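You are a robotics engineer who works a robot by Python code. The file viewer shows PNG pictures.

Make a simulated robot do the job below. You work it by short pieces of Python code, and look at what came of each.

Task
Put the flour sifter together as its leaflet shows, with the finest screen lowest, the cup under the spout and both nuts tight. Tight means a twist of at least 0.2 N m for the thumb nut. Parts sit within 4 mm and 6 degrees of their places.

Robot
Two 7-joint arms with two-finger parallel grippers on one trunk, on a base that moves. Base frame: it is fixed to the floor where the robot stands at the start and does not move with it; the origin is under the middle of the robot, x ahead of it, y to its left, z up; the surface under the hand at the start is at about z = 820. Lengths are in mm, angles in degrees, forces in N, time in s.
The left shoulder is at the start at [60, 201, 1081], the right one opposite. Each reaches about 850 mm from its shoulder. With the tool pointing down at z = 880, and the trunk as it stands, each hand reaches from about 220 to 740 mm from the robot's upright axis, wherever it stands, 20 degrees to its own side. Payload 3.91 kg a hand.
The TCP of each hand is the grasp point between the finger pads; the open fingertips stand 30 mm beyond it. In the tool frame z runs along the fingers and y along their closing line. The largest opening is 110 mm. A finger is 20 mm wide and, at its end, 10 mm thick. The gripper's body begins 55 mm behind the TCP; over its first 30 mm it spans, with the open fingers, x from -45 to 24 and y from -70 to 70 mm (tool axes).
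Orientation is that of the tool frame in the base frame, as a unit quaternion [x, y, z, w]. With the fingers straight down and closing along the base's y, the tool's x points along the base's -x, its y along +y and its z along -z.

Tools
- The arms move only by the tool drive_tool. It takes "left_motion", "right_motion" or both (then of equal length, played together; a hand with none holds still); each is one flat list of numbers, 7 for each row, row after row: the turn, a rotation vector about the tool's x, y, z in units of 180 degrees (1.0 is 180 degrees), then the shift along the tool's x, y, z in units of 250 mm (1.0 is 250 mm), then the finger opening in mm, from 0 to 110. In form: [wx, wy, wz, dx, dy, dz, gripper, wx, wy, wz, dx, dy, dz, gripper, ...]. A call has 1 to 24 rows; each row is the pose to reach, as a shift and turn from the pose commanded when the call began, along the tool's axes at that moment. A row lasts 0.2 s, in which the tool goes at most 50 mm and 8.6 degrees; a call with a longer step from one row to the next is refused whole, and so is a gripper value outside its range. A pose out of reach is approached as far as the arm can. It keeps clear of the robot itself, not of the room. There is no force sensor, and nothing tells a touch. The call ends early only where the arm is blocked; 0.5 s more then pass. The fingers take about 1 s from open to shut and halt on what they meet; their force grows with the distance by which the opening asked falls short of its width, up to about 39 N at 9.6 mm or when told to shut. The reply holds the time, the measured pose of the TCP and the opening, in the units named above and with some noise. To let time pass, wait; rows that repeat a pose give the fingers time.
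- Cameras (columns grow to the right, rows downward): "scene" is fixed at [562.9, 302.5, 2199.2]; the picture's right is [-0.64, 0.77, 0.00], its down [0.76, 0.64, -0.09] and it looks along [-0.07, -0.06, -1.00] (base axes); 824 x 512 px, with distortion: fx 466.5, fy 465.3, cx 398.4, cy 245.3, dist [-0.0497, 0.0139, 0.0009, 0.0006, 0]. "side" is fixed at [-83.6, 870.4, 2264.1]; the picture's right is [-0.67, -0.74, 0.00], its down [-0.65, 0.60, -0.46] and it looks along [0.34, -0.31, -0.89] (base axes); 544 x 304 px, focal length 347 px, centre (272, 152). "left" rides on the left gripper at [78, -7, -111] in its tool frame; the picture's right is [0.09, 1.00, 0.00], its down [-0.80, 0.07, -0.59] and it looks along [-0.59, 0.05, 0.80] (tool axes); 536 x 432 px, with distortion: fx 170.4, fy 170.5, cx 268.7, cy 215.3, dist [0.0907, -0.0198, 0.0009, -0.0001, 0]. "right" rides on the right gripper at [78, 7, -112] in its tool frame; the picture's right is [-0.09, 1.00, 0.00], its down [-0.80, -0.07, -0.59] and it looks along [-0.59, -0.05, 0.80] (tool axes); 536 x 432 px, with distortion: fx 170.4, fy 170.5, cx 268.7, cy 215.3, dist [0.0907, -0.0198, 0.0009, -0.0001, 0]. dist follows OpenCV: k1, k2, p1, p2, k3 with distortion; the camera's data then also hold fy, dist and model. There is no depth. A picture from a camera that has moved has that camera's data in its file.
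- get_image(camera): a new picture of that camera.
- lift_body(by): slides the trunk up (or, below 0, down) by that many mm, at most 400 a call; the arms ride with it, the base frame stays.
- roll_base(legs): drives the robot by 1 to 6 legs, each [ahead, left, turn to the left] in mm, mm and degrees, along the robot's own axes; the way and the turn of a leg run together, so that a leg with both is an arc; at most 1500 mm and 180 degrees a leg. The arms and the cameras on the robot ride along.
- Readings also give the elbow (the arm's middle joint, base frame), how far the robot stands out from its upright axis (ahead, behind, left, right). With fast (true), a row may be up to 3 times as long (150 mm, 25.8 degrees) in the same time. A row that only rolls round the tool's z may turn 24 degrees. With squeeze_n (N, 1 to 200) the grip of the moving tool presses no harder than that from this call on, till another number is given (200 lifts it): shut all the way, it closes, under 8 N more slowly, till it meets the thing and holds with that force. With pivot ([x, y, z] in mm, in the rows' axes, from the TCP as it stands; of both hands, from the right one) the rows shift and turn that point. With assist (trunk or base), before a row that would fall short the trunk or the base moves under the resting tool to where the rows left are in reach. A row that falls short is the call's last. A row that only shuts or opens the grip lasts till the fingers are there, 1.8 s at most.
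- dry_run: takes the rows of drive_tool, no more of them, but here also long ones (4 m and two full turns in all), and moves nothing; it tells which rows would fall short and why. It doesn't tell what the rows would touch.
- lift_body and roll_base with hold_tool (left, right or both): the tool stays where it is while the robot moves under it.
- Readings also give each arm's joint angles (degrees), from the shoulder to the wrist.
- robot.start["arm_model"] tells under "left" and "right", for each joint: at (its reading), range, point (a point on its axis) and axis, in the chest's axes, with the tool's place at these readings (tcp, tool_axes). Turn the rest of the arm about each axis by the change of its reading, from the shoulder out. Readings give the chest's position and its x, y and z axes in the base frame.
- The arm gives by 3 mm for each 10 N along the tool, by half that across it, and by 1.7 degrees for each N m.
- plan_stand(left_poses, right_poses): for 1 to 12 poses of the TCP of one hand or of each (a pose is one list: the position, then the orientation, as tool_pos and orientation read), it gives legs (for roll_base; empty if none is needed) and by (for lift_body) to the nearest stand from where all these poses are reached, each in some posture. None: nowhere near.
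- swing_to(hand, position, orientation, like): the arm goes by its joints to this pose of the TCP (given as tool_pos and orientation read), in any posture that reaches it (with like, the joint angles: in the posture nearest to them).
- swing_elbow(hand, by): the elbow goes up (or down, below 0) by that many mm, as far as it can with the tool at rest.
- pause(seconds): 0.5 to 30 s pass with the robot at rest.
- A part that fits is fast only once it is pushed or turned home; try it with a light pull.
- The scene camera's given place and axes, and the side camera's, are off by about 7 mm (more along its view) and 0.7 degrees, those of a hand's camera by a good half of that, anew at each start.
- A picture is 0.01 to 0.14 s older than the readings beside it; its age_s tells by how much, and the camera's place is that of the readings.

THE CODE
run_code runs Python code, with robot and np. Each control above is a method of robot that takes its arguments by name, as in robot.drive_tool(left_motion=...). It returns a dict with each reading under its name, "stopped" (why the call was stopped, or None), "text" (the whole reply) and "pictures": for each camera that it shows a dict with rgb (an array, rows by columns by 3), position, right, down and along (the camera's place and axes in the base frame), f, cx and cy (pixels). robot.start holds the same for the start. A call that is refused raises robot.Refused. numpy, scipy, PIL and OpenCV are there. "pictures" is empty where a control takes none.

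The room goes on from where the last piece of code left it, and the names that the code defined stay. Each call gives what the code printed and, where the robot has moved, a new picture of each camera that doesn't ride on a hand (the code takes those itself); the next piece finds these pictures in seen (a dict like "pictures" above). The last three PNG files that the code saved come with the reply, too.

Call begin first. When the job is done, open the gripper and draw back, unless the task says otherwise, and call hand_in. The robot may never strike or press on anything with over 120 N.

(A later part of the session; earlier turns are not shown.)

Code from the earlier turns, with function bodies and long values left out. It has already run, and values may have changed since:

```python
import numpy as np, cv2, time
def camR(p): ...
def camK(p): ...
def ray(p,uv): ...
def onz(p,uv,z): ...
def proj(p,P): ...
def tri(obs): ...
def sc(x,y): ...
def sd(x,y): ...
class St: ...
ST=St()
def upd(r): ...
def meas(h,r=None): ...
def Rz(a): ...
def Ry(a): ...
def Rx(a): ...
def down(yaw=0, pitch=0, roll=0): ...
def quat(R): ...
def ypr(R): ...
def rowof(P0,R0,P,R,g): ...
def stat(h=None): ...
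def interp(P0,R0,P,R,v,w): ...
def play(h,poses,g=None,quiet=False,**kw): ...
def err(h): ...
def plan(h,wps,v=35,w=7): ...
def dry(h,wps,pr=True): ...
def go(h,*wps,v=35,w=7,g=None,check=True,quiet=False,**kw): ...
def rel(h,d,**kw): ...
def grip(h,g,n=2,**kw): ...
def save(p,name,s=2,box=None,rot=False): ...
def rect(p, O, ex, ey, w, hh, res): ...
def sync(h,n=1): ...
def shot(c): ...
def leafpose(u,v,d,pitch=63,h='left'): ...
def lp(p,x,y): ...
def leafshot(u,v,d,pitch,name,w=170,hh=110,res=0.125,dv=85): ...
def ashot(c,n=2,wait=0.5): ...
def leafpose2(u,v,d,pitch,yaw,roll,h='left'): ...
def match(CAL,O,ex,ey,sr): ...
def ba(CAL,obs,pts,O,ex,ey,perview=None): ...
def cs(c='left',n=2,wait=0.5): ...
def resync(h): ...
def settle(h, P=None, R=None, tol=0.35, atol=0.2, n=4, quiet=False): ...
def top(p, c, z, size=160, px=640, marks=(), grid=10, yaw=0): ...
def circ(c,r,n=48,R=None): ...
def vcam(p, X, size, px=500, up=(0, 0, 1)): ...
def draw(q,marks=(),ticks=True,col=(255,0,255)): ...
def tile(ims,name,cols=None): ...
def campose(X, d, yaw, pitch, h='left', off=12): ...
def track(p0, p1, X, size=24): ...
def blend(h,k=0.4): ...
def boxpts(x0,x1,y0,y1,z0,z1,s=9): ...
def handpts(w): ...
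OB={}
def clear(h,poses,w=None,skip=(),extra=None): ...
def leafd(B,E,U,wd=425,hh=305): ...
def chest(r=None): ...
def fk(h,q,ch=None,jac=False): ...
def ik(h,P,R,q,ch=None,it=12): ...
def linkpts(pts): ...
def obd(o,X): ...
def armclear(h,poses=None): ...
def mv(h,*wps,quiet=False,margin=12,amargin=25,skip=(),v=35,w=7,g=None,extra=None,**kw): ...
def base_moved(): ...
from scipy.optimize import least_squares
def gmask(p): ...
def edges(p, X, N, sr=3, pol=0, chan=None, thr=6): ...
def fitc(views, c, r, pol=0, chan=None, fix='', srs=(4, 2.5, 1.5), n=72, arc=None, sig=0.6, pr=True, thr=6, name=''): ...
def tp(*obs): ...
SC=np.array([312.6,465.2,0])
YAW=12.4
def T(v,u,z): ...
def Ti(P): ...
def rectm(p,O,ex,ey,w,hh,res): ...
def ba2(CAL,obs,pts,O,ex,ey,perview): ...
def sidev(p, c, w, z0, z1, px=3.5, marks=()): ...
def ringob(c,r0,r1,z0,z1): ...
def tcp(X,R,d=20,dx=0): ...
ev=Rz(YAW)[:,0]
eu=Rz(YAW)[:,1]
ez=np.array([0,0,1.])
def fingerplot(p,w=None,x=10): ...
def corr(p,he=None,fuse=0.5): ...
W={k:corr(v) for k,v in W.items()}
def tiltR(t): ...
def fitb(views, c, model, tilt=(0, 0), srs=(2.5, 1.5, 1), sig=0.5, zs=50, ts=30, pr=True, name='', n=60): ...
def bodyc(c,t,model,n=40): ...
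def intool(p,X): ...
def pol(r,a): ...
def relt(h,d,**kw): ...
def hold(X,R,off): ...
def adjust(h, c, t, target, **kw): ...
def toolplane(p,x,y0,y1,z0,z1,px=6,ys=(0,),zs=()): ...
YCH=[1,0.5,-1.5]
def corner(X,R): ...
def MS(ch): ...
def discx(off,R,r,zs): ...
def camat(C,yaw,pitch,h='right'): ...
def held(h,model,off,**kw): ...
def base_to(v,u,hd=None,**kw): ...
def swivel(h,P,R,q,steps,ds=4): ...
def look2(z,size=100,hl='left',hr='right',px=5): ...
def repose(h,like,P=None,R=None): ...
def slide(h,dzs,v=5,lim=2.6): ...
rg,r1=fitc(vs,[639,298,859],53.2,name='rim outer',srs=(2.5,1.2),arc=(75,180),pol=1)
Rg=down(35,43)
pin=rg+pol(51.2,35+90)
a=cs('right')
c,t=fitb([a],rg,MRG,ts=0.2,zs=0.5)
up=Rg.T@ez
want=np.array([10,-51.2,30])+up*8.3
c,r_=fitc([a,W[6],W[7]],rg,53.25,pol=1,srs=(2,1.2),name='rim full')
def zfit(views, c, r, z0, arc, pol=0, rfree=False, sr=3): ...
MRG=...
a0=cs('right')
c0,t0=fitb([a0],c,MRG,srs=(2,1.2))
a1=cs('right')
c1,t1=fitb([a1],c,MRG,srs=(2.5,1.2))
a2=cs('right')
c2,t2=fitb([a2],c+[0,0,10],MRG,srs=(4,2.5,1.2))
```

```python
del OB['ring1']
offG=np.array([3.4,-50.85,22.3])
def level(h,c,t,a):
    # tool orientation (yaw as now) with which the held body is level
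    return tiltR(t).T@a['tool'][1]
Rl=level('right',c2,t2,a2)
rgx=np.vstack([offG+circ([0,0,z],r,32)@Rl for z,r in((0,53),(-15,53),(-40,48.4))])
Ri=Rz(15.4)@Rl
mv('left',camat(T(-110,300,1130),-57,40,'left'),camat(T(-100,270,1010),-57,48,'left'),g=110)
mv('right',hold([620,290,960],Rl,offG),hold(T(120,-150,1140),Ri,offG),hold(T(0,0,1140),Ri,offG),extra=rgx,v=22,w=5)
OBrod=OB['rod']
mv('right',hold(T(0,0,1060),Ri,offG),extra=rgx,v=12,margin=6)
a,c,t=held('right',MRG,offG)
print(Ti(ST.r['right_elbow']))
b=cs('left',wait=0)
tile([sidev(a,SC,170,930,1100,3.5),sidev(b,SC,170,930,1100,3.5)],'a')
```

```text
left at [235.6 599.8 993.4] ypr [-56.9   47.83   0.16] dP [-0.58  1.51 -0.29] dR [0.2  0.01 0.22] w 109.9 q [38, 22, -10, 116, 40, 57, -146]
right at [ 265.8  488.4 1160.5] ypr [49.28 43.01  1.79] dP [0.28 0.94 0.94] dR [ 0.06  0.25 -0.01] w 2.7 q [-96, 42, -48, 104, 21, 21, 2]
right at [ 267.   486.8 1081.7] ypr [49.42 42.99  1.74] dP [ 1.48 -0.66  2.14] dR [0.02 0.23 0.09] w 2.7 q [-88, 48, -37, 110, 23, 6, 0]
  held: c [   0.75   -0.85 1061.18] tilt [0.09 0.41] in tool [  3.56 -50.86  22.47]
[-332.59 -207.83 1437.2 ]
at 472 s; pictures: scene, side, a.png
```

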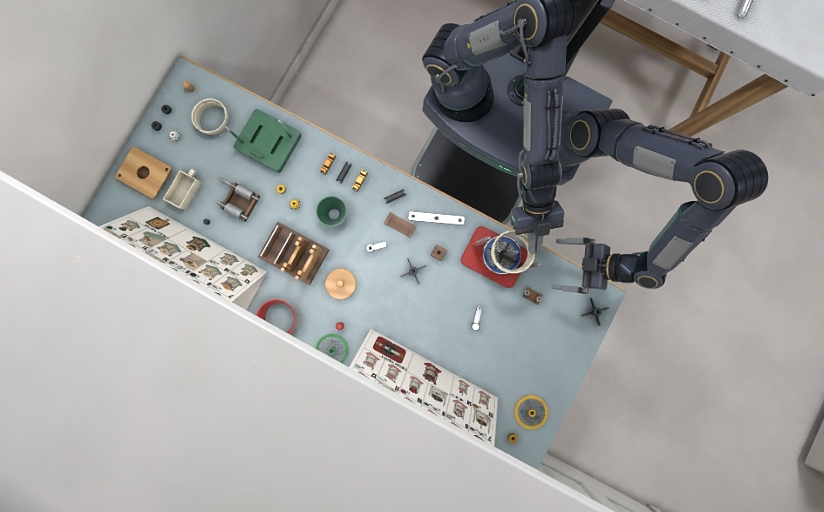

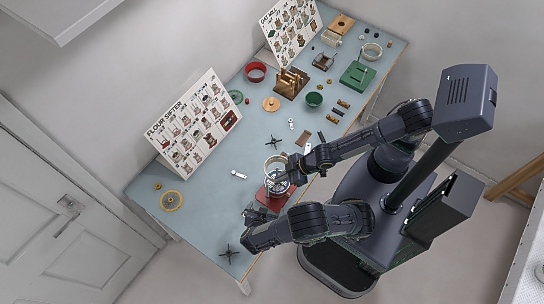

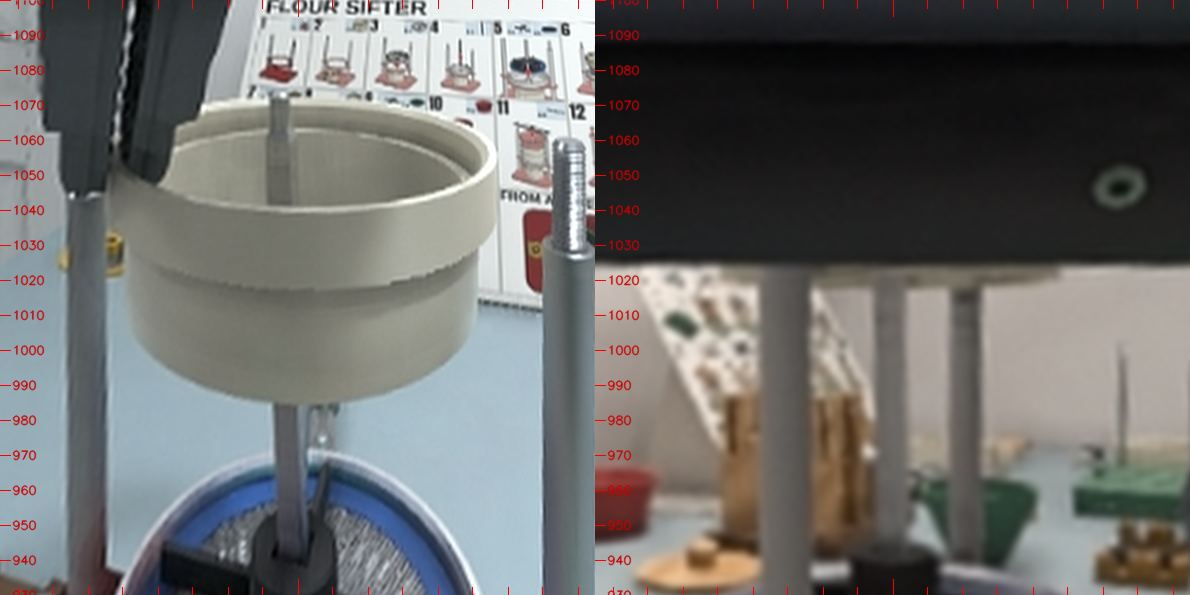

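```python
r=upd(robot.swing_elbow(hand='right',by=28)); print(r['stopped'],Ti(r['right_elbow'])); err('right')
a,c,t=held('right',MRG,offG)
```

```text
None [-322.18 -211.24 1440.2 ]
right at [ 266.4  486.7 1081.1] ypr [49.42 42.99  1.74] dP [ 0.29 -0.49  0.69] dR [0.01 0.14 0.05] w 2.7 q [-86, 47, -34, 110, -1, 5, 22]
  held: c [  -0.11    0.31 1060.6 ] tilt [0.12 0.4 ] in tool [  3.59 -50.83  22.48]
at 474 s; pictures: scene, side
```

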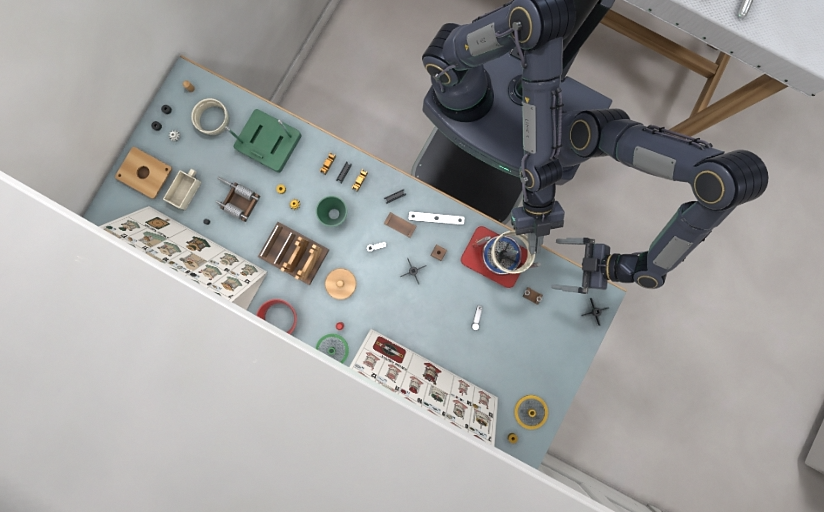

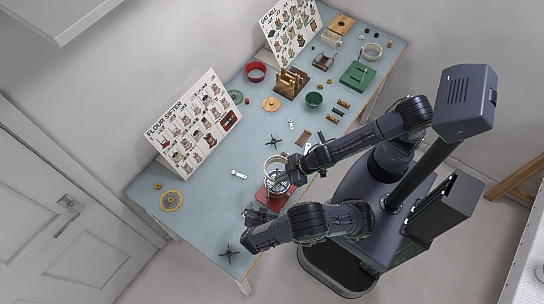

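```python
for dz in (-25,-25,-22,-14):
    mv('right',ST.cmd['right'][0]+[0,0,dz],extra=rgx,v=4,margin=5,skip=('funnel',)); print('   elbow',Ti(ST.r['right_elbow']))
    a,c,t=held('right',MRG,offG)
b=cs('left',wait=0)
tile([sidev(a,SC,150,860,1010,4),sidev(b,SC,150,870,1020,4)],'a')
```

```text
right at [ 268.   488.  1054.8] ypr [49.47 42.95  1.61] dP [ 1.89  0.81 -0.61] dR [-0.08  0.09  0.02] w 2.7 q [-85, 50, -33, 111, 0, 1, 23]
   elbow [-315.71 -196.28 1428.2 ]
  held: c [   1.54    0.12 1034.05] tilt [0.04 0.45] in tool [  3.57 -50.93  22.64]
right at [ 265.6  488.4 1028.9] ypr [49.42 42.99  1.74] dP [-1.27  0.88 -1.27] dR [0.05 0.1  0.05] w 2.7 q [-83, 53, -32, 112, 1, -4, 23]
   elbow [-310.17 -180.4  1417.3 ]
  held: c [  -0.51    0.94 1009.66] tilt [-0.02  0.54] in tool [  3.8  -50.63  22.21]
right at [ 266.6  485.5 1008.1] ypr [49.42 42.99  1.74] dP [ 0.24 -2.37  0.44] dR [0.03 0.06 0.03] w 2.7 q [-82, 57, -31, 113, 1, -7, 24]
   elbow [-300.1  -166.24 1410.4 ]
  held: c [  0.39  -0.34 987.51] tilt [0.05 0.54] in tool [  3.71 -50.78  22.38]
right at [268.2 487.4 993.7] ypr [49.42 42.99  1.74] dP [ 1.74  0.48 -0.14] dR [0.02 0.04 0.02] w 2.7 q [-82, 59, -30, 113, 2, -9, 24]
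   elbow [-297.63 -155.   1402.8 ]
  held: c [  1.97  -0.52 973.52] tilt [0.06 0.55] in tool [  3.66 -50.84  22.5 ]
at 484 s; pictures: scene, side, a.png
```

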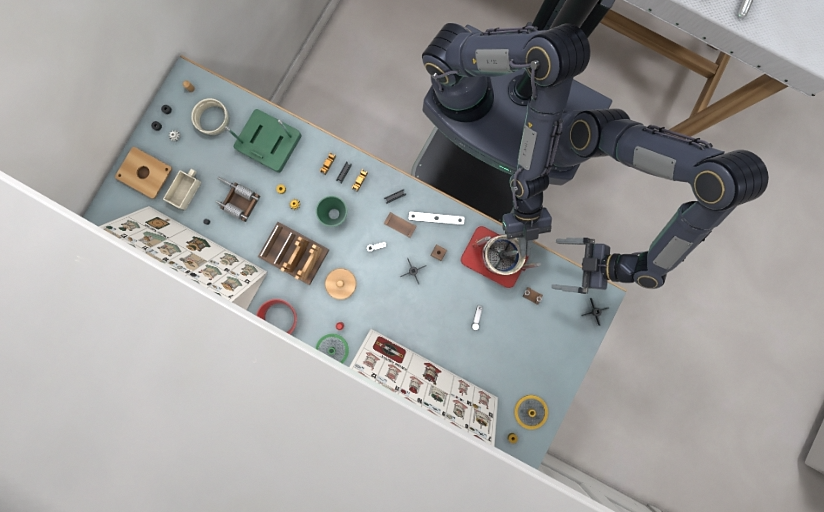

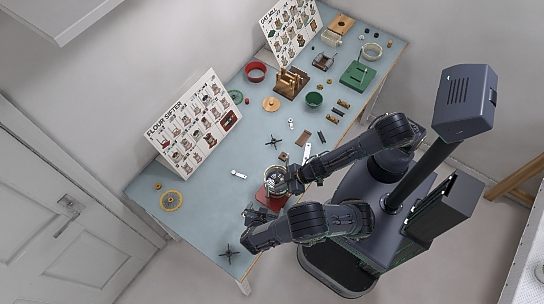

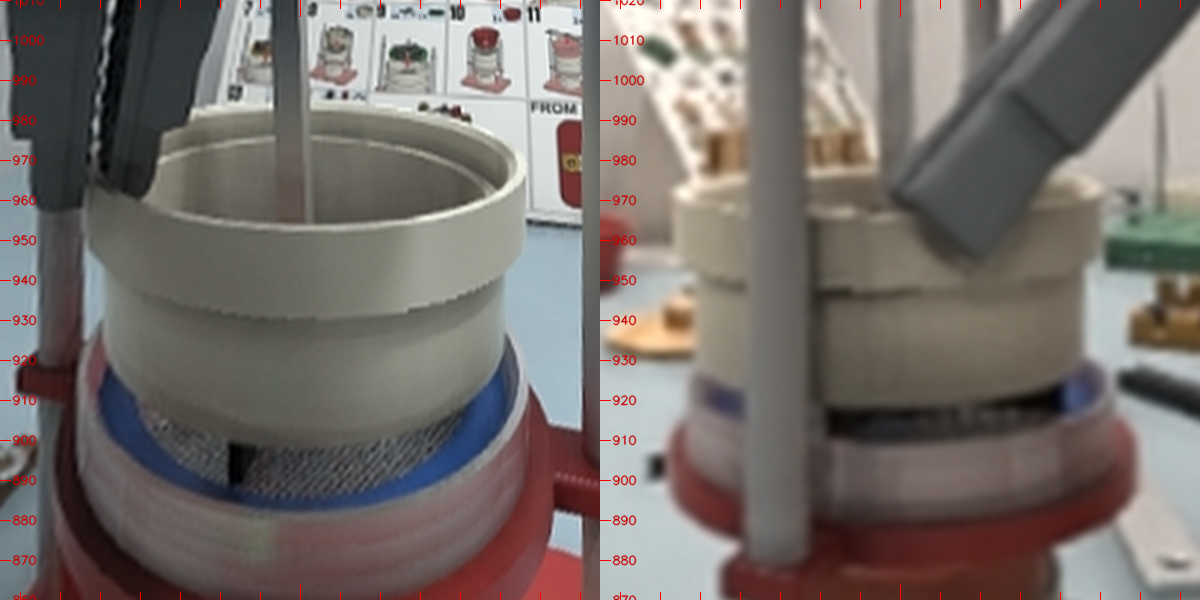

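```python
foot=c+tiltR(t)@[0,0,-40]
adjust('right',foot,t,foot-2.4*(0.94*ev+0.35*eu))
a,c,t=held('right',MRG,offG); b=cs('left',wait=0)
tile([sidev(a,SC,150,860,1010,4),sidev(b,SC,150,870,1020,4)],'a')
```

```text
right at [263.8 485.5 993.1] ypr [49.91 43.22  0.89] dP [-0.75 -0.37 -0.2 ] dR [-0.16 -0.05 -0.07] w 2.7 q [-83, 59, -31, 113, 2, -10, 24]
  held: c [ -2.42  -1.11 972.84] tilt [-0.06 -0.08] in tool [  3.65 -50.82  22.54]
at 485 s; pictures: scene, side, a.png
```

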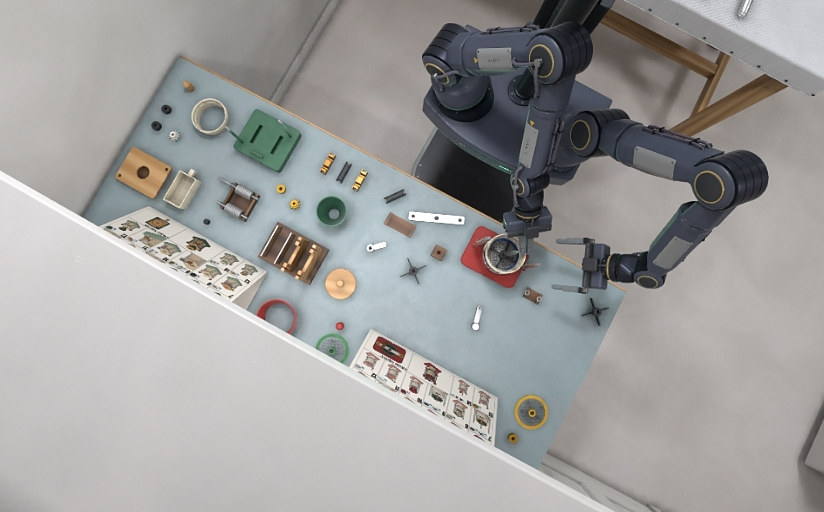

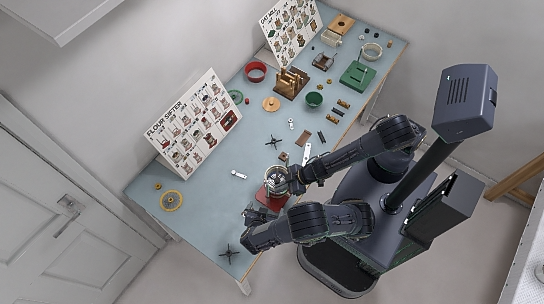

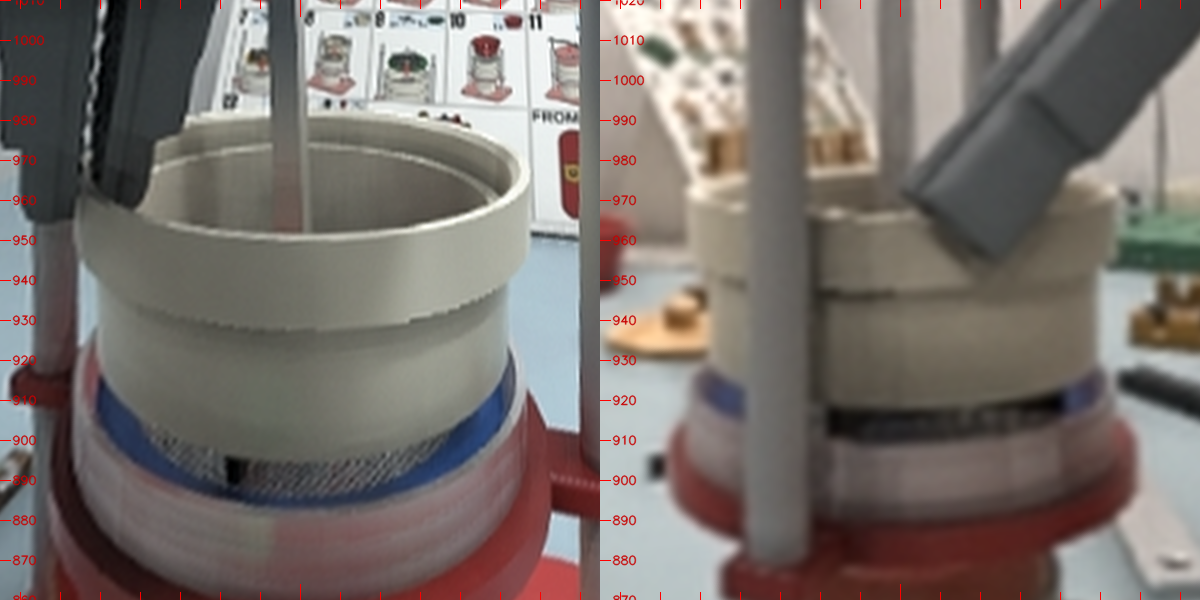

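```python
rel('right',0.3*ev+0.6*eu+[0,0,-9],v=1.5)
a,c,t=held('right',MRG,offG)
if abs(t).max()<1:
    rel('right',[0,0,-3.3],v=1)
    a,c,t=held('right',MRG,offG)
b=cs('left',wait=0)
tile([sidev(a,SC,150,860,1010,4),sidev(b,SC,150,870,1020,4)],'a')
```

```text
right at [264.2 487.  984.2] ypr [49.91 43.22  0.89] dP [-0.52  0.48 -0.1 ] dR [-0.16 -0.05 -0.07] w 2.7 q [-84, 61, -32, 113, -2, -11, 30]
  held: c [ -1.25  -0.67 965.14] tilt [-0.12 -0.04] in tool [  3.61 -51.02  22.65]
right at [264.3 487.9 980.8] ypr [49.91 43.22  0.89] dP [-0.42  1.38 -0.2 ] dR [-0.16 -0.05 -0.07] w 2.7 q [-84, 62, -32, 113, -2, -11, 30]
  held: c [ -1.26   0.59 960.7 ] tilt [-0.21 -0.06] in tool [  3.7  -50.97  22.62]
at 489 s; pictures: scene, side, a.png
```

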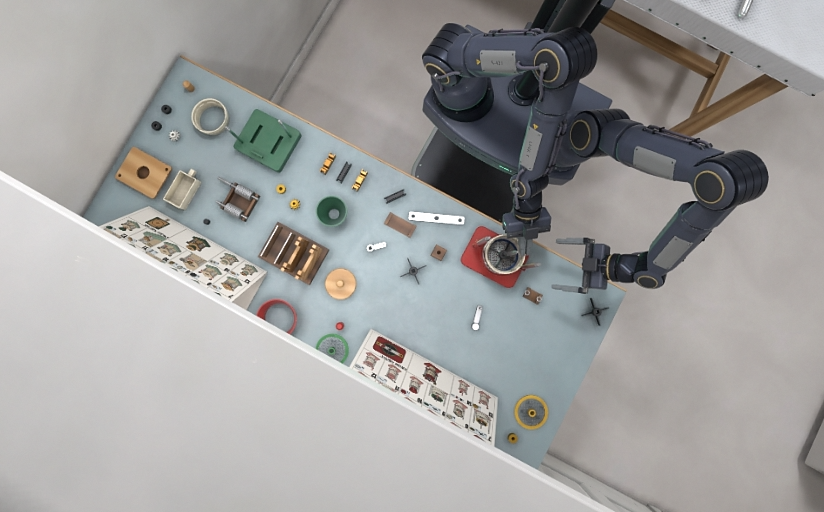

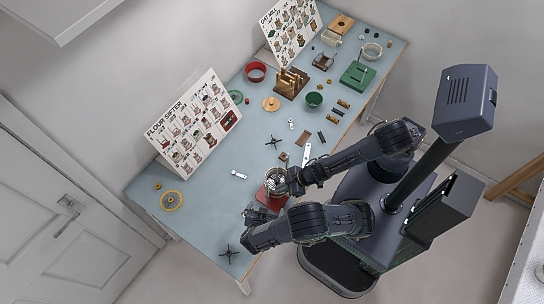

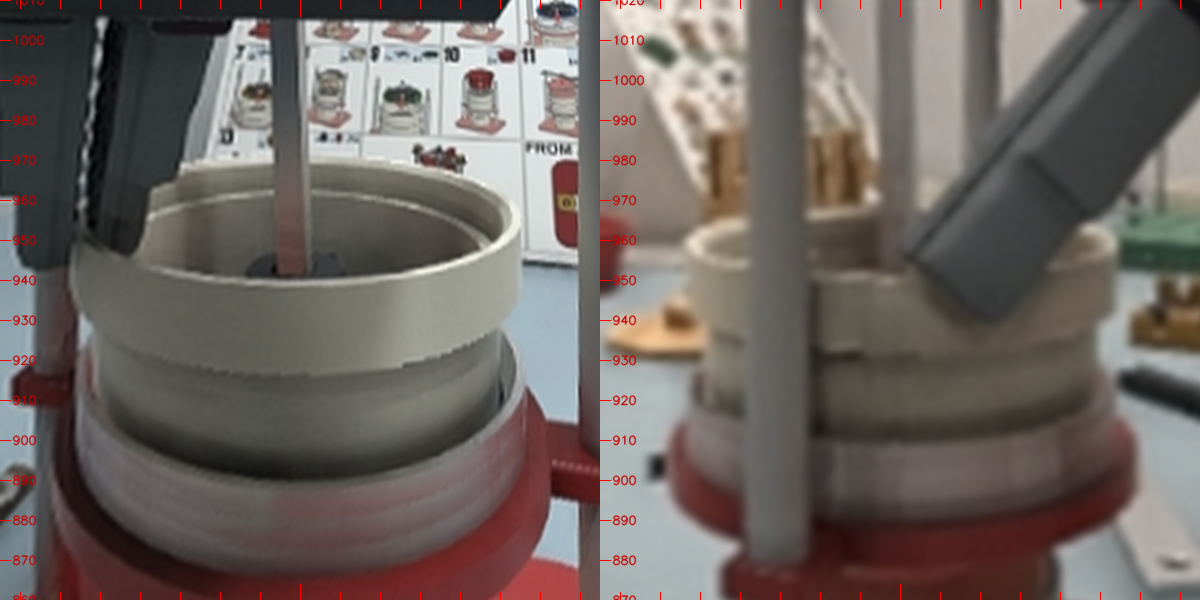

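```python
rel('right',[0,0,-0.7],quiet=True)
grip('right',16,n=2)
a,c,t=held('right',MRG[:3],offG)
mv('right',ST.cmd['right'][0]+[0,0,22],v=6,margin=5)
a=cs('right'); b=cs('left',wait=0)
c,t=fitb([a,b],T(0,0,960),MRG[:3]); print(Ti(c)); ring1S=c
tile([sidev(a,SC,150,860,1010,4),sidev(b,SC,150,870,1020,4)],'a')
```

```text
right at [264.1 487.5 980.5] ypr [49.89 43.13  0.95] dP [-0.62  0.98  0.2 ] dR [-0.2   0.05 -0.06] w 16.1 q [-84, 62, -32, 113, -2, -11, 30]
  held: c [ -1.02   0.34 960.45] tilt [-0.31 -0.01] in tool [  3.25 -51.28  22.79]
right at [ 264.1  486.1 1002.7] ypr [49.89 43.13  0.95] dP [-0.62 -0.42  0.4 ] dR [-0.2   0.05 -0.06] w 16.1 q [-84, 58, -32, 113, -3, -8, 29]
 c [311.7  465.54 960.94] tilt [-0.2  -0.11] n 175 med 0.12
[ -0.8    0.52 960.94]
at 493 s; pictures: scene, side, a.png
```

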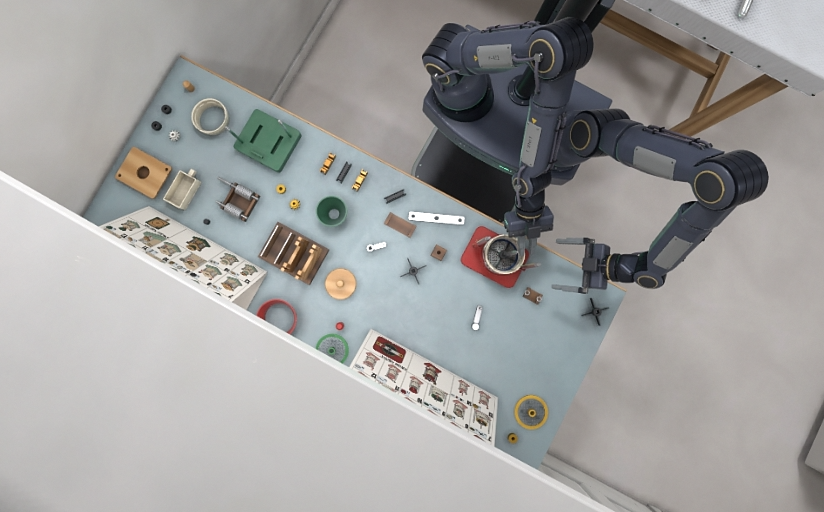

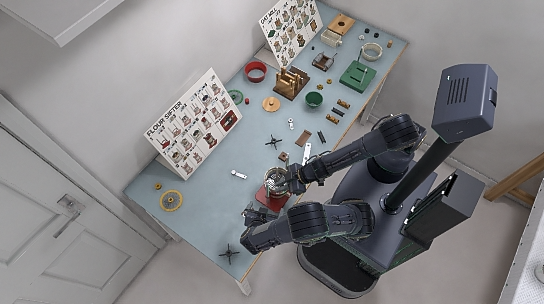

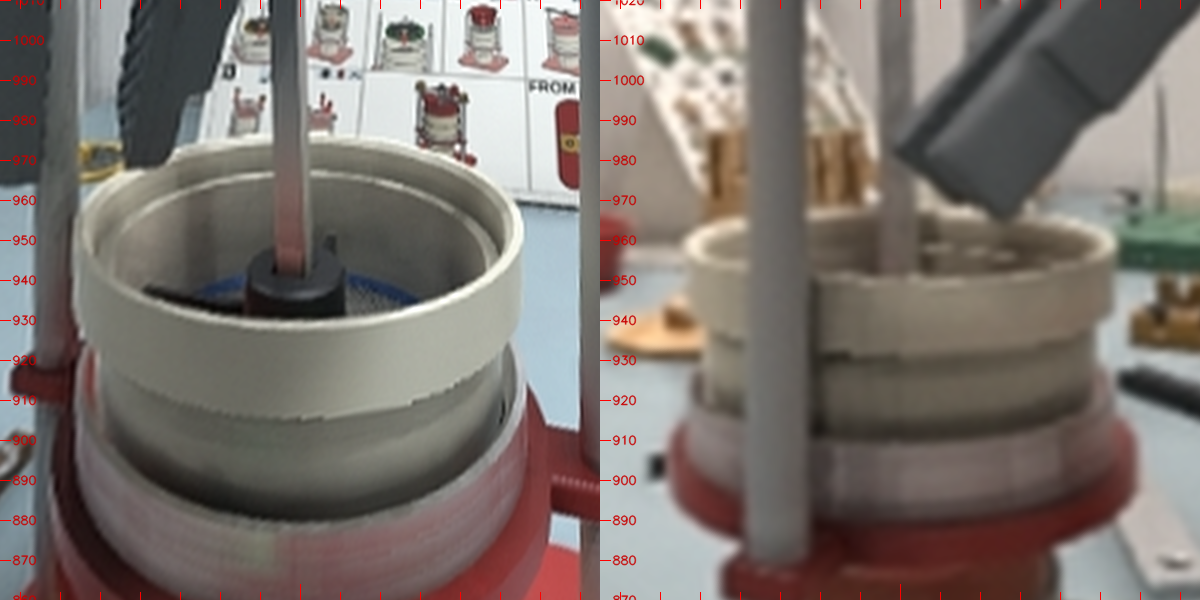

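```python
OB['funnel']=(SC[0],SC[1],54,961)
mv('right',ST.cmd['right'][0]-0.79*50*ev-0.62*50*eu+[0,0,30],margin=5,v=15)
mv('right',(T(-60,-200,1080),down(60,35)),(T(20,-330,1120),down(90,35)),g=110,v=25)
Ry_=down(30,43)
mv('left',(T(20,260,1050),down(-20,35)),(T(200,270,980),down(20,40)),g=38)
mv('left',(corner([589.8,834.9,846],Ry_),Ry_),margin=8)
a=cs(); c,t=fitb([a],[589.8,834.9,824],MS(YCH),ts=0.3,zs=0.5,srs=(4,2,1)); print(intool(a,c))
tile([draw(vcam(a,c,120,500),[bodyc(c,t,MS(YCH))])],'a')
```

```text
right at [ 233.7  447.1 1033.8] ypr [49.89 43.13  0.95] dP [ 1.15 -0.49  1.34] dR [-0.12  0.03 -0.03] w 16.1 q [-92, 49, -36, 122, 5, -6, 22]
Traceback (most recent call last):
  File "code94", line 4, in <module>
    mv('right',(T(-60,-200,1080),down(60,35)),(T(20,-330,1120),down(90,35)),g=110,v=25)
    ~~^^^^^^^^^^^^^^^^^^^^^^^^^^^^^^^^^^^^^^^^^^^^^^^^^^^^^^^^^^^^^^^^^^^^^^^^^^^^^^^^^
RuntimeError: clearance [(7.2, 'postR'), (34.8, 'rod'), (44.4, 'funnel')]
at 495 s; pictures: scene, side
```

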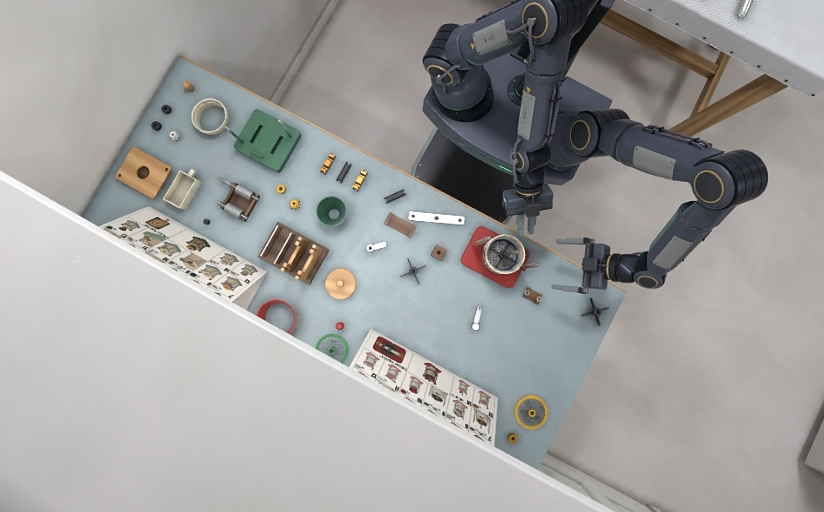

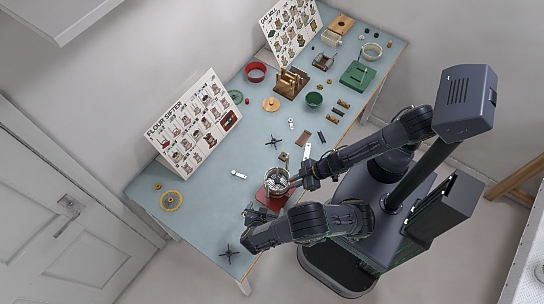

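```python
mv('right',(T(-85,-120,1045),down(60,35)),(T(-20,-230,1060),down(80,35)),(T(40,-330,1090),down(95,35)),v=20); print(Ti(ST.r['right_elbow']))
grip('right',110,n=1,quiet=True)
Ry_=down(30,43)
mv('left',(T(20,260,1050),down(-20,35)),(T(200,270,980),down(20,40)),g=38)
mv('left',(corner([589.8,834.9,846],Ry_),Ry_),margin=8)
a=cs(); c,t=fitb([a],[589.8,834.9,824],MS(YCH),ts=0.3,zs=0.5,srs=(4,2,1)); print(intool(a,c))
tile([draw(vcam(a,c,120,500),[bodyc(c,t,MS(YCH))])],'a')
```

```text
right at [ 421.4  151.4 1089.7] ypr [95.1  35.09 -0.25] dP [-1.13 -0.09 -0.3 ] dR [ 0.11 -0.2  -0.05] w 16.1 q [44, 26, 50, 106, -7, 52, -78]
[-236.72 -568.12 1386.9 ]
left at [450.2 769.1 981.8] ypr [19.55 40.06  0.47] dP [ 0.24 -2.75  1.8 ] dR [ 0.36  0.07 -0.14] w 37.7 q [16, 38, -16, 91, 54, 8, -75]
left at [579.  830.  873.4] ypr [30.1  43.16 -0.44] dP [ 0.59  1.67 -1.36] dR [-0.2 -0.3 -0.2] w 37.7 q [11, 74, -39, 49, 60, 16, -47]
 c [590.63 835.6  823.68] tilt [-0.18  0.1 ] n 118 med 0.15
[24.51 -0.46 45.01]
at 509 s; pictures: scene, side, a.png
```

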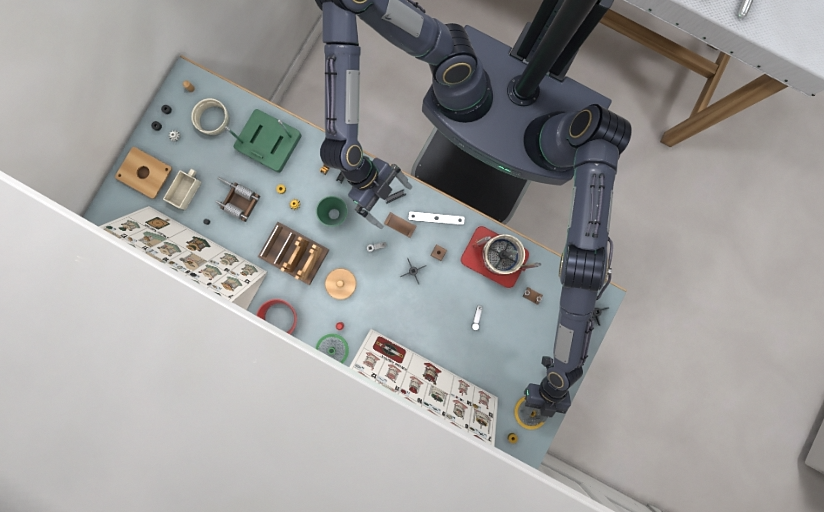

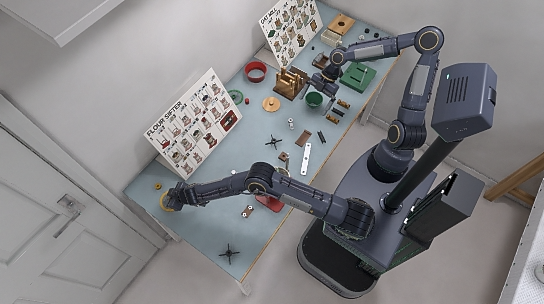

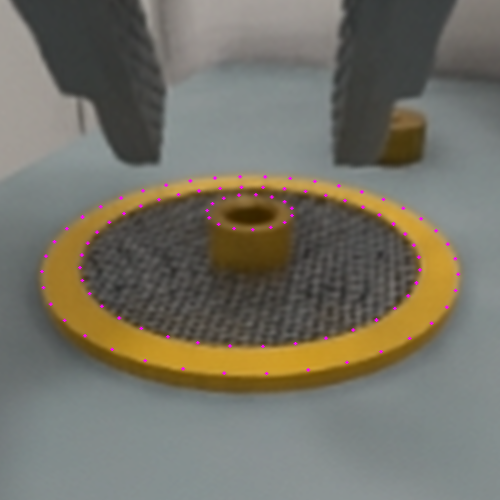

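```python
relt('left',intool(a,c)-[10.8,0,31.6],v=4)
a0=cs(); c0,t0=fitb([a0],c,MS(YCH),ts=0.3,zs=0.5); print(intool(a0,c0))
grip('left',0,n=1)
rel('left',[0,0,20],v=4)
a=cs(); c,t=fitb([a],c0+[0,0,20],MS(YCH)); offS=intool(a,c); print(offS)
del OB['yellow']
Rl=level('left',c,t,a); scx=discx(offS,Rl,49,(0,-4)); Rn2=Rz(YAW-30)@Rl
mv('left',hold(T(250,280,950),Rl,offS),hold(T(60,200,1115),Rn2,offS),extra=scx,v=25,w=5,margin=8)
base_to(-465,-200,hold_tool='both')
```

```text
left at [580.3 828.5 854.8] ypr [30.1  43.16 -0.44] dP [ 2.14  0.37 -0.26] dR [-0.12 -0.18 -0.12] w 37.7 q [12, 76, -37, 48, 61, 15, -49]
 c [591.32 835.55 823.42] tilt [-0.04 -0.11] n 76 med 0.08
[11.03  0.36 32.01]
left at [580.7 828.3 854.9] ypr [30.12 43.27 -0.48] dP [ 2.54  0.17 -0.16] dR [-0.09 -0.29 -0.13] w 18.6 q [12, 76, -37, 47, 61, 15, -48]
left at [578.4 826.2 874.8] ypr [29.99 43.05 -0.25] dP [ 0.24 -1.93 -0.26] dR [-0.05 -0.01 -0.1 ] w 18.6 q [10, 74, -38, 50, 60, 16, -47]
 c [590.17 833.76 843.1 ] tilt [-0.26 -0.04] n 79 med 0.11
[11.46  0.27 32.45]
left at [ 314.6  669.1 1145.2] ypr [12.42 43.05 -0.21] dP [-0.14 -1.13 -1.29] dR [-0.18  0.15  0.09] w 18.6 q [-39, -8, -57, 119, -21, 20, -11]
legs [[-62.2, -41.9, 0.0]] None
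base v,u [-417.68 -172.94] hd 11.8
left P [ 314.7  671.3 1145.6] ypr [12.42 43.05 -0.21] w 18.6 q [-52.6, -1.9, -74.7, 114.6, -0.1, 19.0, -30.2]
right P [ 422.1  152.5 1088.9] ypr [95.13 35.32 -0.36] w 110.1 q [39.4, 29.4, 48.5, 102.7, -9.0, 51.6, -74.7]
elbows [-358.86  146.27 1449.1 ] [-233.25 -579.84 1376.8 ]
at 520 s; pictures: scene, side
```

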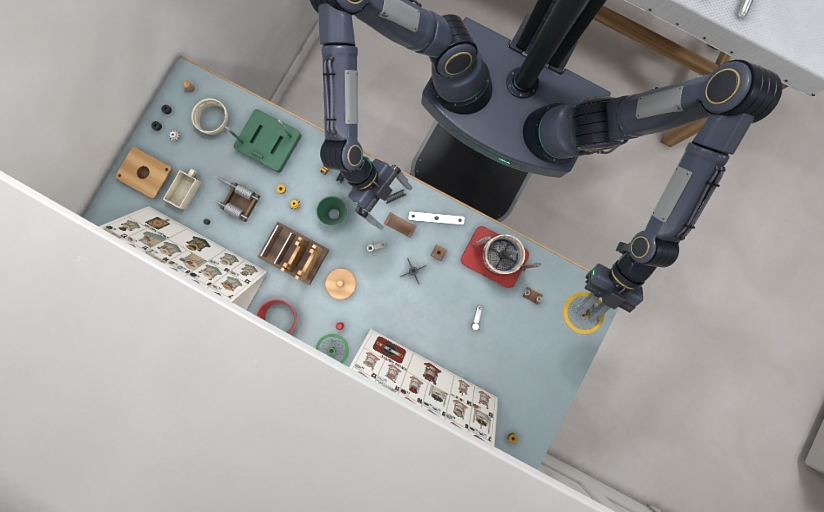

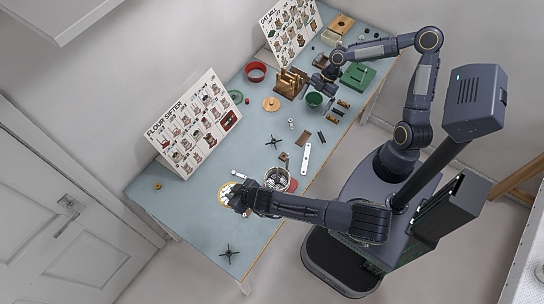

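```python
base_to(-465,-205)
mv('right',camat(T(70,-290,1072),112,66))
mv('left',hold(T(0,100,1112),Rn2,offS),hold(T(0,0,1112),Rn2,offS),extra=scx,v=15,margin=8)
print('elbow',Ti(ST.r['left_elbow']))
a,c,t=held('left',MS(YCH),offS)
a,b,ims=look2(1075,110,px=5); tile(ims,'a')
```

```text
legs [[-47.0, -32.6, 0.0]] None
base v,u [-465.72 -202.83] hd 11.5
left P [ 276.8  629.9 1145.5] ypr [12.42 43.05 -0.21] w 18.6 q [-52.6, -1.9, -74.7, 114.6, -0.1, 19.0, -30.2]
right P [ 382.7  110.7 1088.8] ypr [95.13 35.32 -0.36] w 110.1 q [39.4, 29.4, 48.5, 102.7, -9.0, 51.6, -74.7]
elbows [-404.33  119.21 1452.9 ] [-283.34 -609.27 1377.2 ]
right at [ 398.7  326.5 1094.7] ypr [111.84  65.66  -0.03] dP [-0.82  2.6  -3.  ] dR [-0.31 -0.14 -0.18] w 110.1 q [21, 64, 56, 80, -3, 51, -84]
left at [ 299.2  461.7 1144.1] ypr [12.42 43.05 -0.21] dP [ 0.11 -0.31  0.61] dR [-0.18  0.15  0.09] w 18.6 q [-38, 0, -27, 127, -66, 24, 58]
elbow [-400.17  111.12 1452.1 ]
  held: c [   0.39    0.86 1111.54] tilt [-0.18  0.11] in tool [11.61  0.34 32.41]
at 529 s; pictures: scene, side, a.png
```

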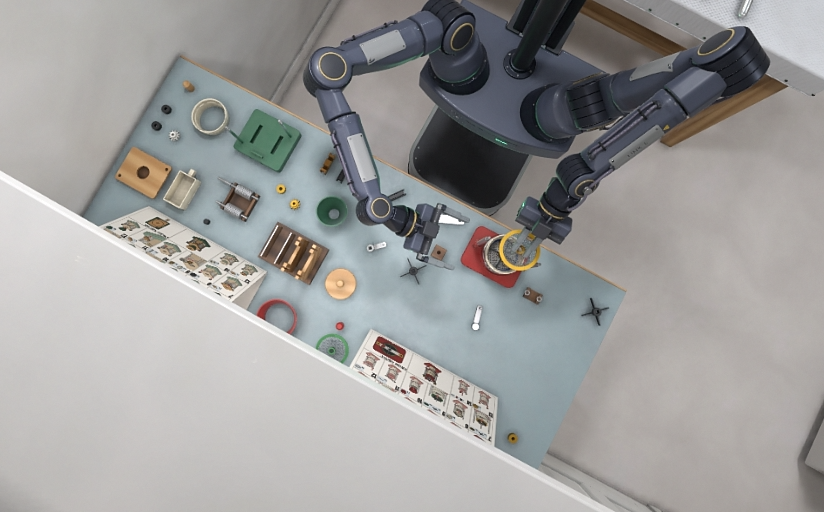

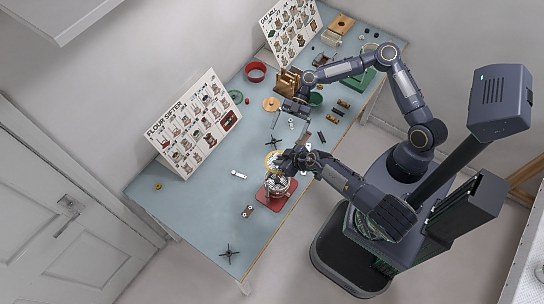

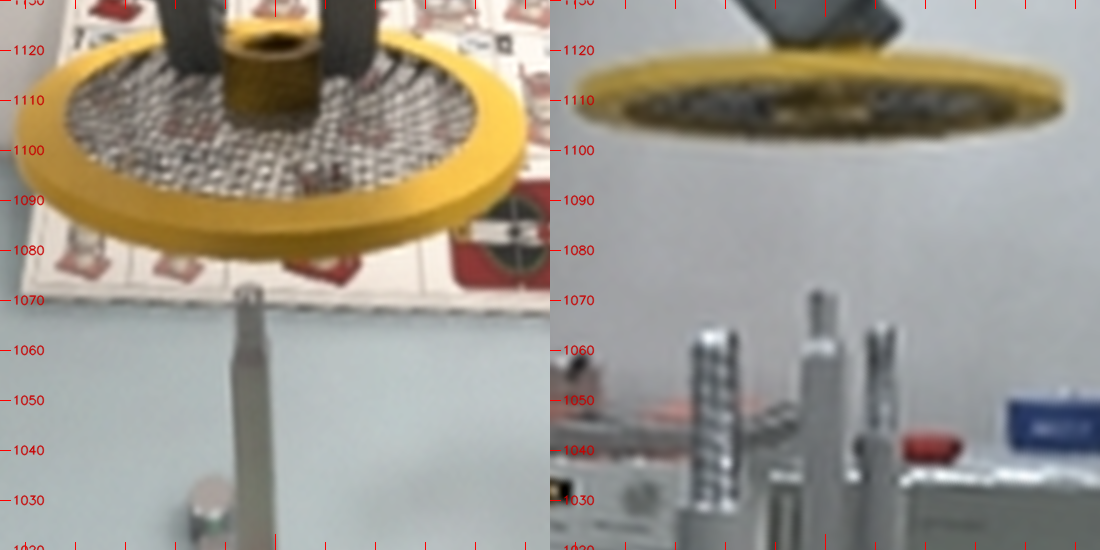

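```python
rel('left',4.5*eu-0.6*ev+[0,0,-29],v=5)
a,c,t=held('left',MS(YCH),offS)
a,b,ims=look2(1060,110,px=5); tile(ims,'a')
```

```text
left at [ 298.2  466.4 1114.9] ypr [12.42 43.05 -0.21] dP [0.62 0.25 0.16] dR [-0.11  0.09  0.05] w 18.6 q [-36, 4, -29, 130, -78, 18, 70]
  held: c [  -0.72    4.85 1083.56] tilt [0.02 0.18] in tool [11.67  0.32 32.24]
at 532 s; pictures: scene, side, a.png
```

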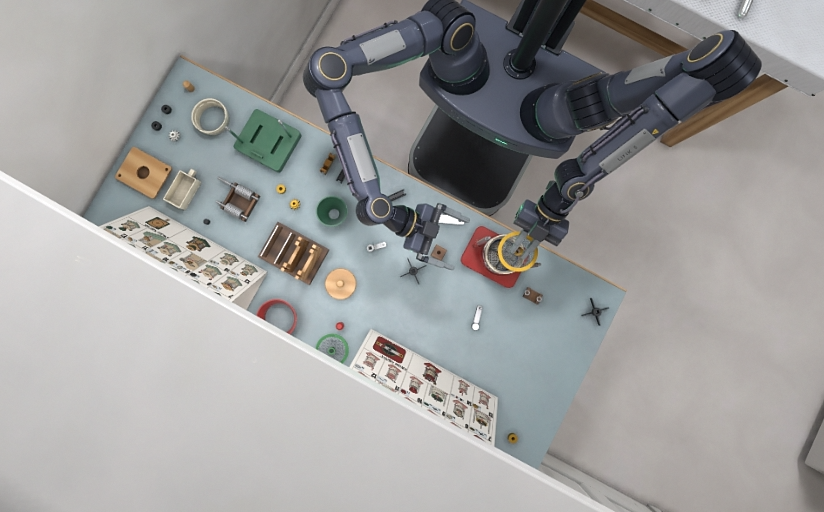

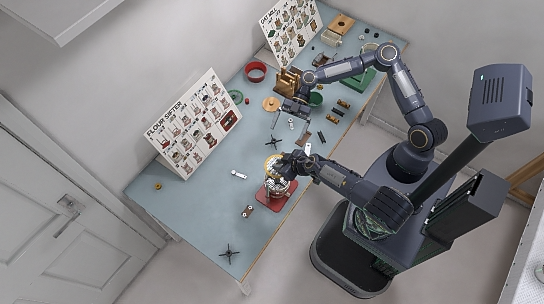

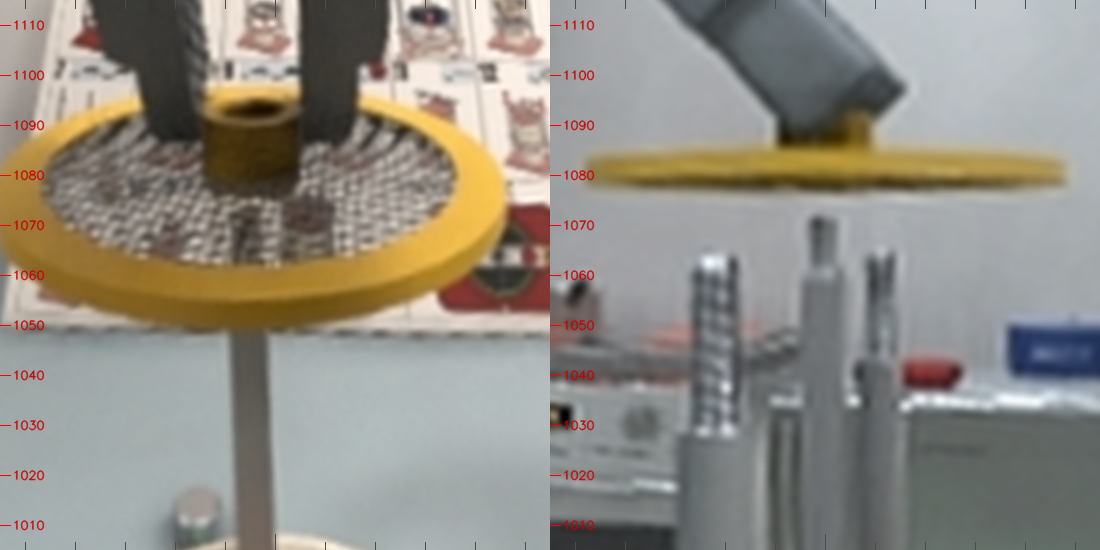

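```python
def okheld(h,model,off,tl=2,dl=1.3):
    a,c,t=held(h,model,off); ok=abs(t).max()<tl and np.linalg.norm(intool(a,c)-off)<dl and meas(h)[0][2]-ST.cmd[h][0][2]<2.8
    if not ok: raise RuntimeError('part shifted or held up')
    return a,c,t
rel('left',0.5*eu-0.8*ev+[0,0,-14],v=3,quiet=True)
rel('left',[0,0,-12],v=1.5); okheld('left',MS(YCH),offS)
rel('left',[0,0,-12],v=2); okheld('left',MS(YCH),offS)
rel('left',-4.6*eu+0.9*ev+[0,0,-25],v=3); okheld('left',MS(YCH),offS)
rel('left',[0,0,-50],v=5); a,c,t=okheld('left',MS(YCH),offS)
mv('right',camat(T(70,-290,1050),112,45))
a,b,ims=look2(965,130,px=4.5); tile(ims,'a')
```

```text
left at [ 297.4  467.2 1087.8] ypr [12.42 43.05 -0.21] dP [ 0.71  0.73 -0.94] dR [-0.11  0.09  0.05] w 18.6 q [-34, 8, -31, 132, -99, 15, 91]
  held: c [  -0.08    5.59 1056.41] tilt [-0.06  0.1 ] in tool [11.68  0.31 32.23]
left at [ 297.1  467.1 1076.1] ypr [12.28 43.06 -0.15] dP [ 0.41  0.63 -0.64] dR [-0.07  0.09 -0.05] w 18.6 q [-31, 10, -29, 133, -112, 14, 104]
  held: c [  -2.28    5.49 1044.94] tilt [-0.07  0.14] in tool [11.8   0.26 32.  ]
left at [ 299.6  462.3 1051.3] ypr [12.42 43.05 -0.21] dP [ 1.04  0.13 -0.44] dR [-0.11  0.09  0.05] w 18.6 q [-22, 14, -20, 134, -132, 17, 124]
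  held: c [   0.27    0.93 1020.56] tilt [-0.17  0.08] in tool [11.71  0.31 32.24]
left at [ 300.6  461.5 1000.6] ypr [12.42 43.05 -0.21] dP [ 2.04 -0.67 -1.14] dR [-0.11  0.09  0.05] w 18.6 q [-4, 24, -5, 136, -151, 27, 141]
  held: c [  0.76  -0.08 969.4 ] tilt [-0.07  0.15] in tool [11.56  0.29 32.39]
right at [ 400.5  323.4 1028.3] ypr [111.88  44.99   0.2 ] dP [ 1.1  -0.79  2.34] dR [-0.06  0.13  0.03] w 110.1 q [10, 60, 42, 80, -13, 50, -76]
at 545 s; pictures: scene, side, a.png
```

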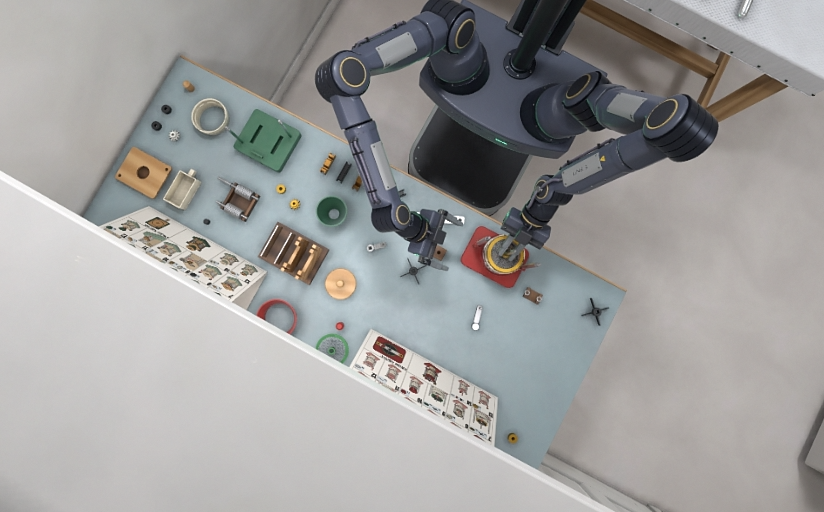

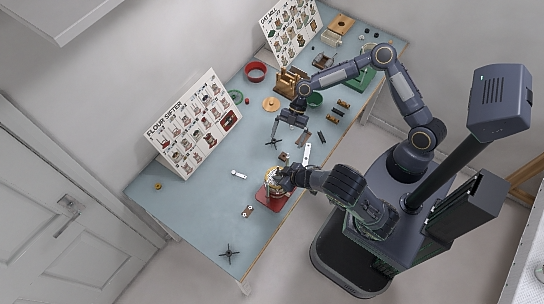

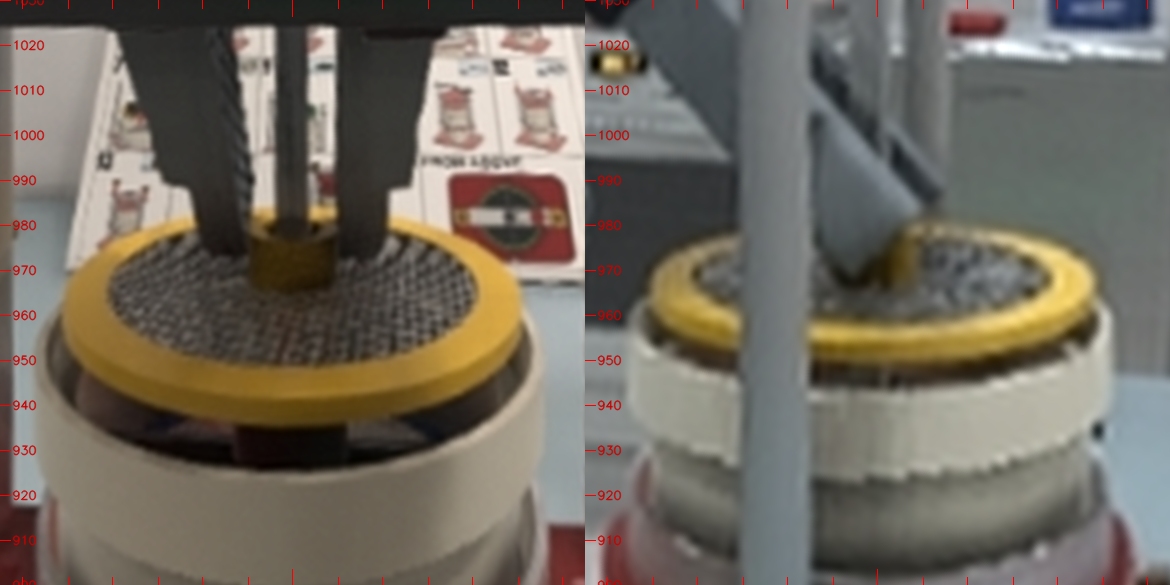

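```python
rel('left',0.5*eu-0.9*ev+[0,0,-2],quiet=True)
rel('left',[0,0,-10],v=2); a,c,t=held('left',MS(YCH)[1:],offS)
if abs(t).max()<1.5:
    rel('left',[0,0,-3],v=1); a,c,t=held('left',MS(YCH)[1:],offS)
    grip('left',34,n=2); a,c,t=held('left',MS(YCH)[1:],offS)
    mv('left',ST.cmd['left'][0]-ST.cmd['left'][1][:,2]*35+[0,0,10],v=8,margin=3,skip=('funnel',))
    a,b,ims=look2(960,130,px=4.5); tile(ims,'a')
    c,t=fitb([a,b],T(0,0,954),[dict(r=39.9,pol=-1,chan=YCH,arc=(60,180)),dict(r=10,dz=10.2,pol=1,chan=YCH,arc=(80,180))]); print(Ti(c))
```

```text
left at [298.3 462.6 989.8] ypr [12.42 43.05 -0.21] dP [0.73 0.14 0.06] dR [-0.11  0.09  0.05] w 18.6 q [3, 26, 2, 136, -152, 31, 140]
  held: c [ -0.59   1.03 957.11] tilt [-0.23  0.38] in tool [11.64  0.3  32.73]
left at [297.9 462.8 987. ] ypr [12.42 43.05 -0.21] dP [0.33 0.34 0.26] dR [-0.11  0.09  0.05] w 18.6 q [4, 27, 2, 136, -152, 31, 140]
  held: c [ -1.21   1.05 955.21] tilt [-0.3  0.9] in tool [11.7   0.32 32.38]
left at [298.9 463.2 986.1] ypr [12.39 43.21 -0.09] dP [ 1.33  0.74 -0.64] dR [ 0.01 -0.05  0.1 ] w 33.7 q [4, 27, 2, 136, -153, 32, 140]
  held: c [  0.02   1.04 952.87] tilt [-0.49  0.64] in tool [12.51  0.24 33.46]
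left at [ 275.6  457.3 1020.8] ypr [12.39 43.21 -0.09] dP [ 1.43 -0.12 -1.47] dR [ 0.01 -0.05  0.1 ] w 33.7 q [-1, 17, 0, 140, -144, 27, 134]
 c [311.57 465.85 952.6 ] tilt [-0.27  0.5 ] n 82 med 0.09
[ -0.87   0.85 952.6 ]
at 553 s; pictures: scene, side, a.png
```

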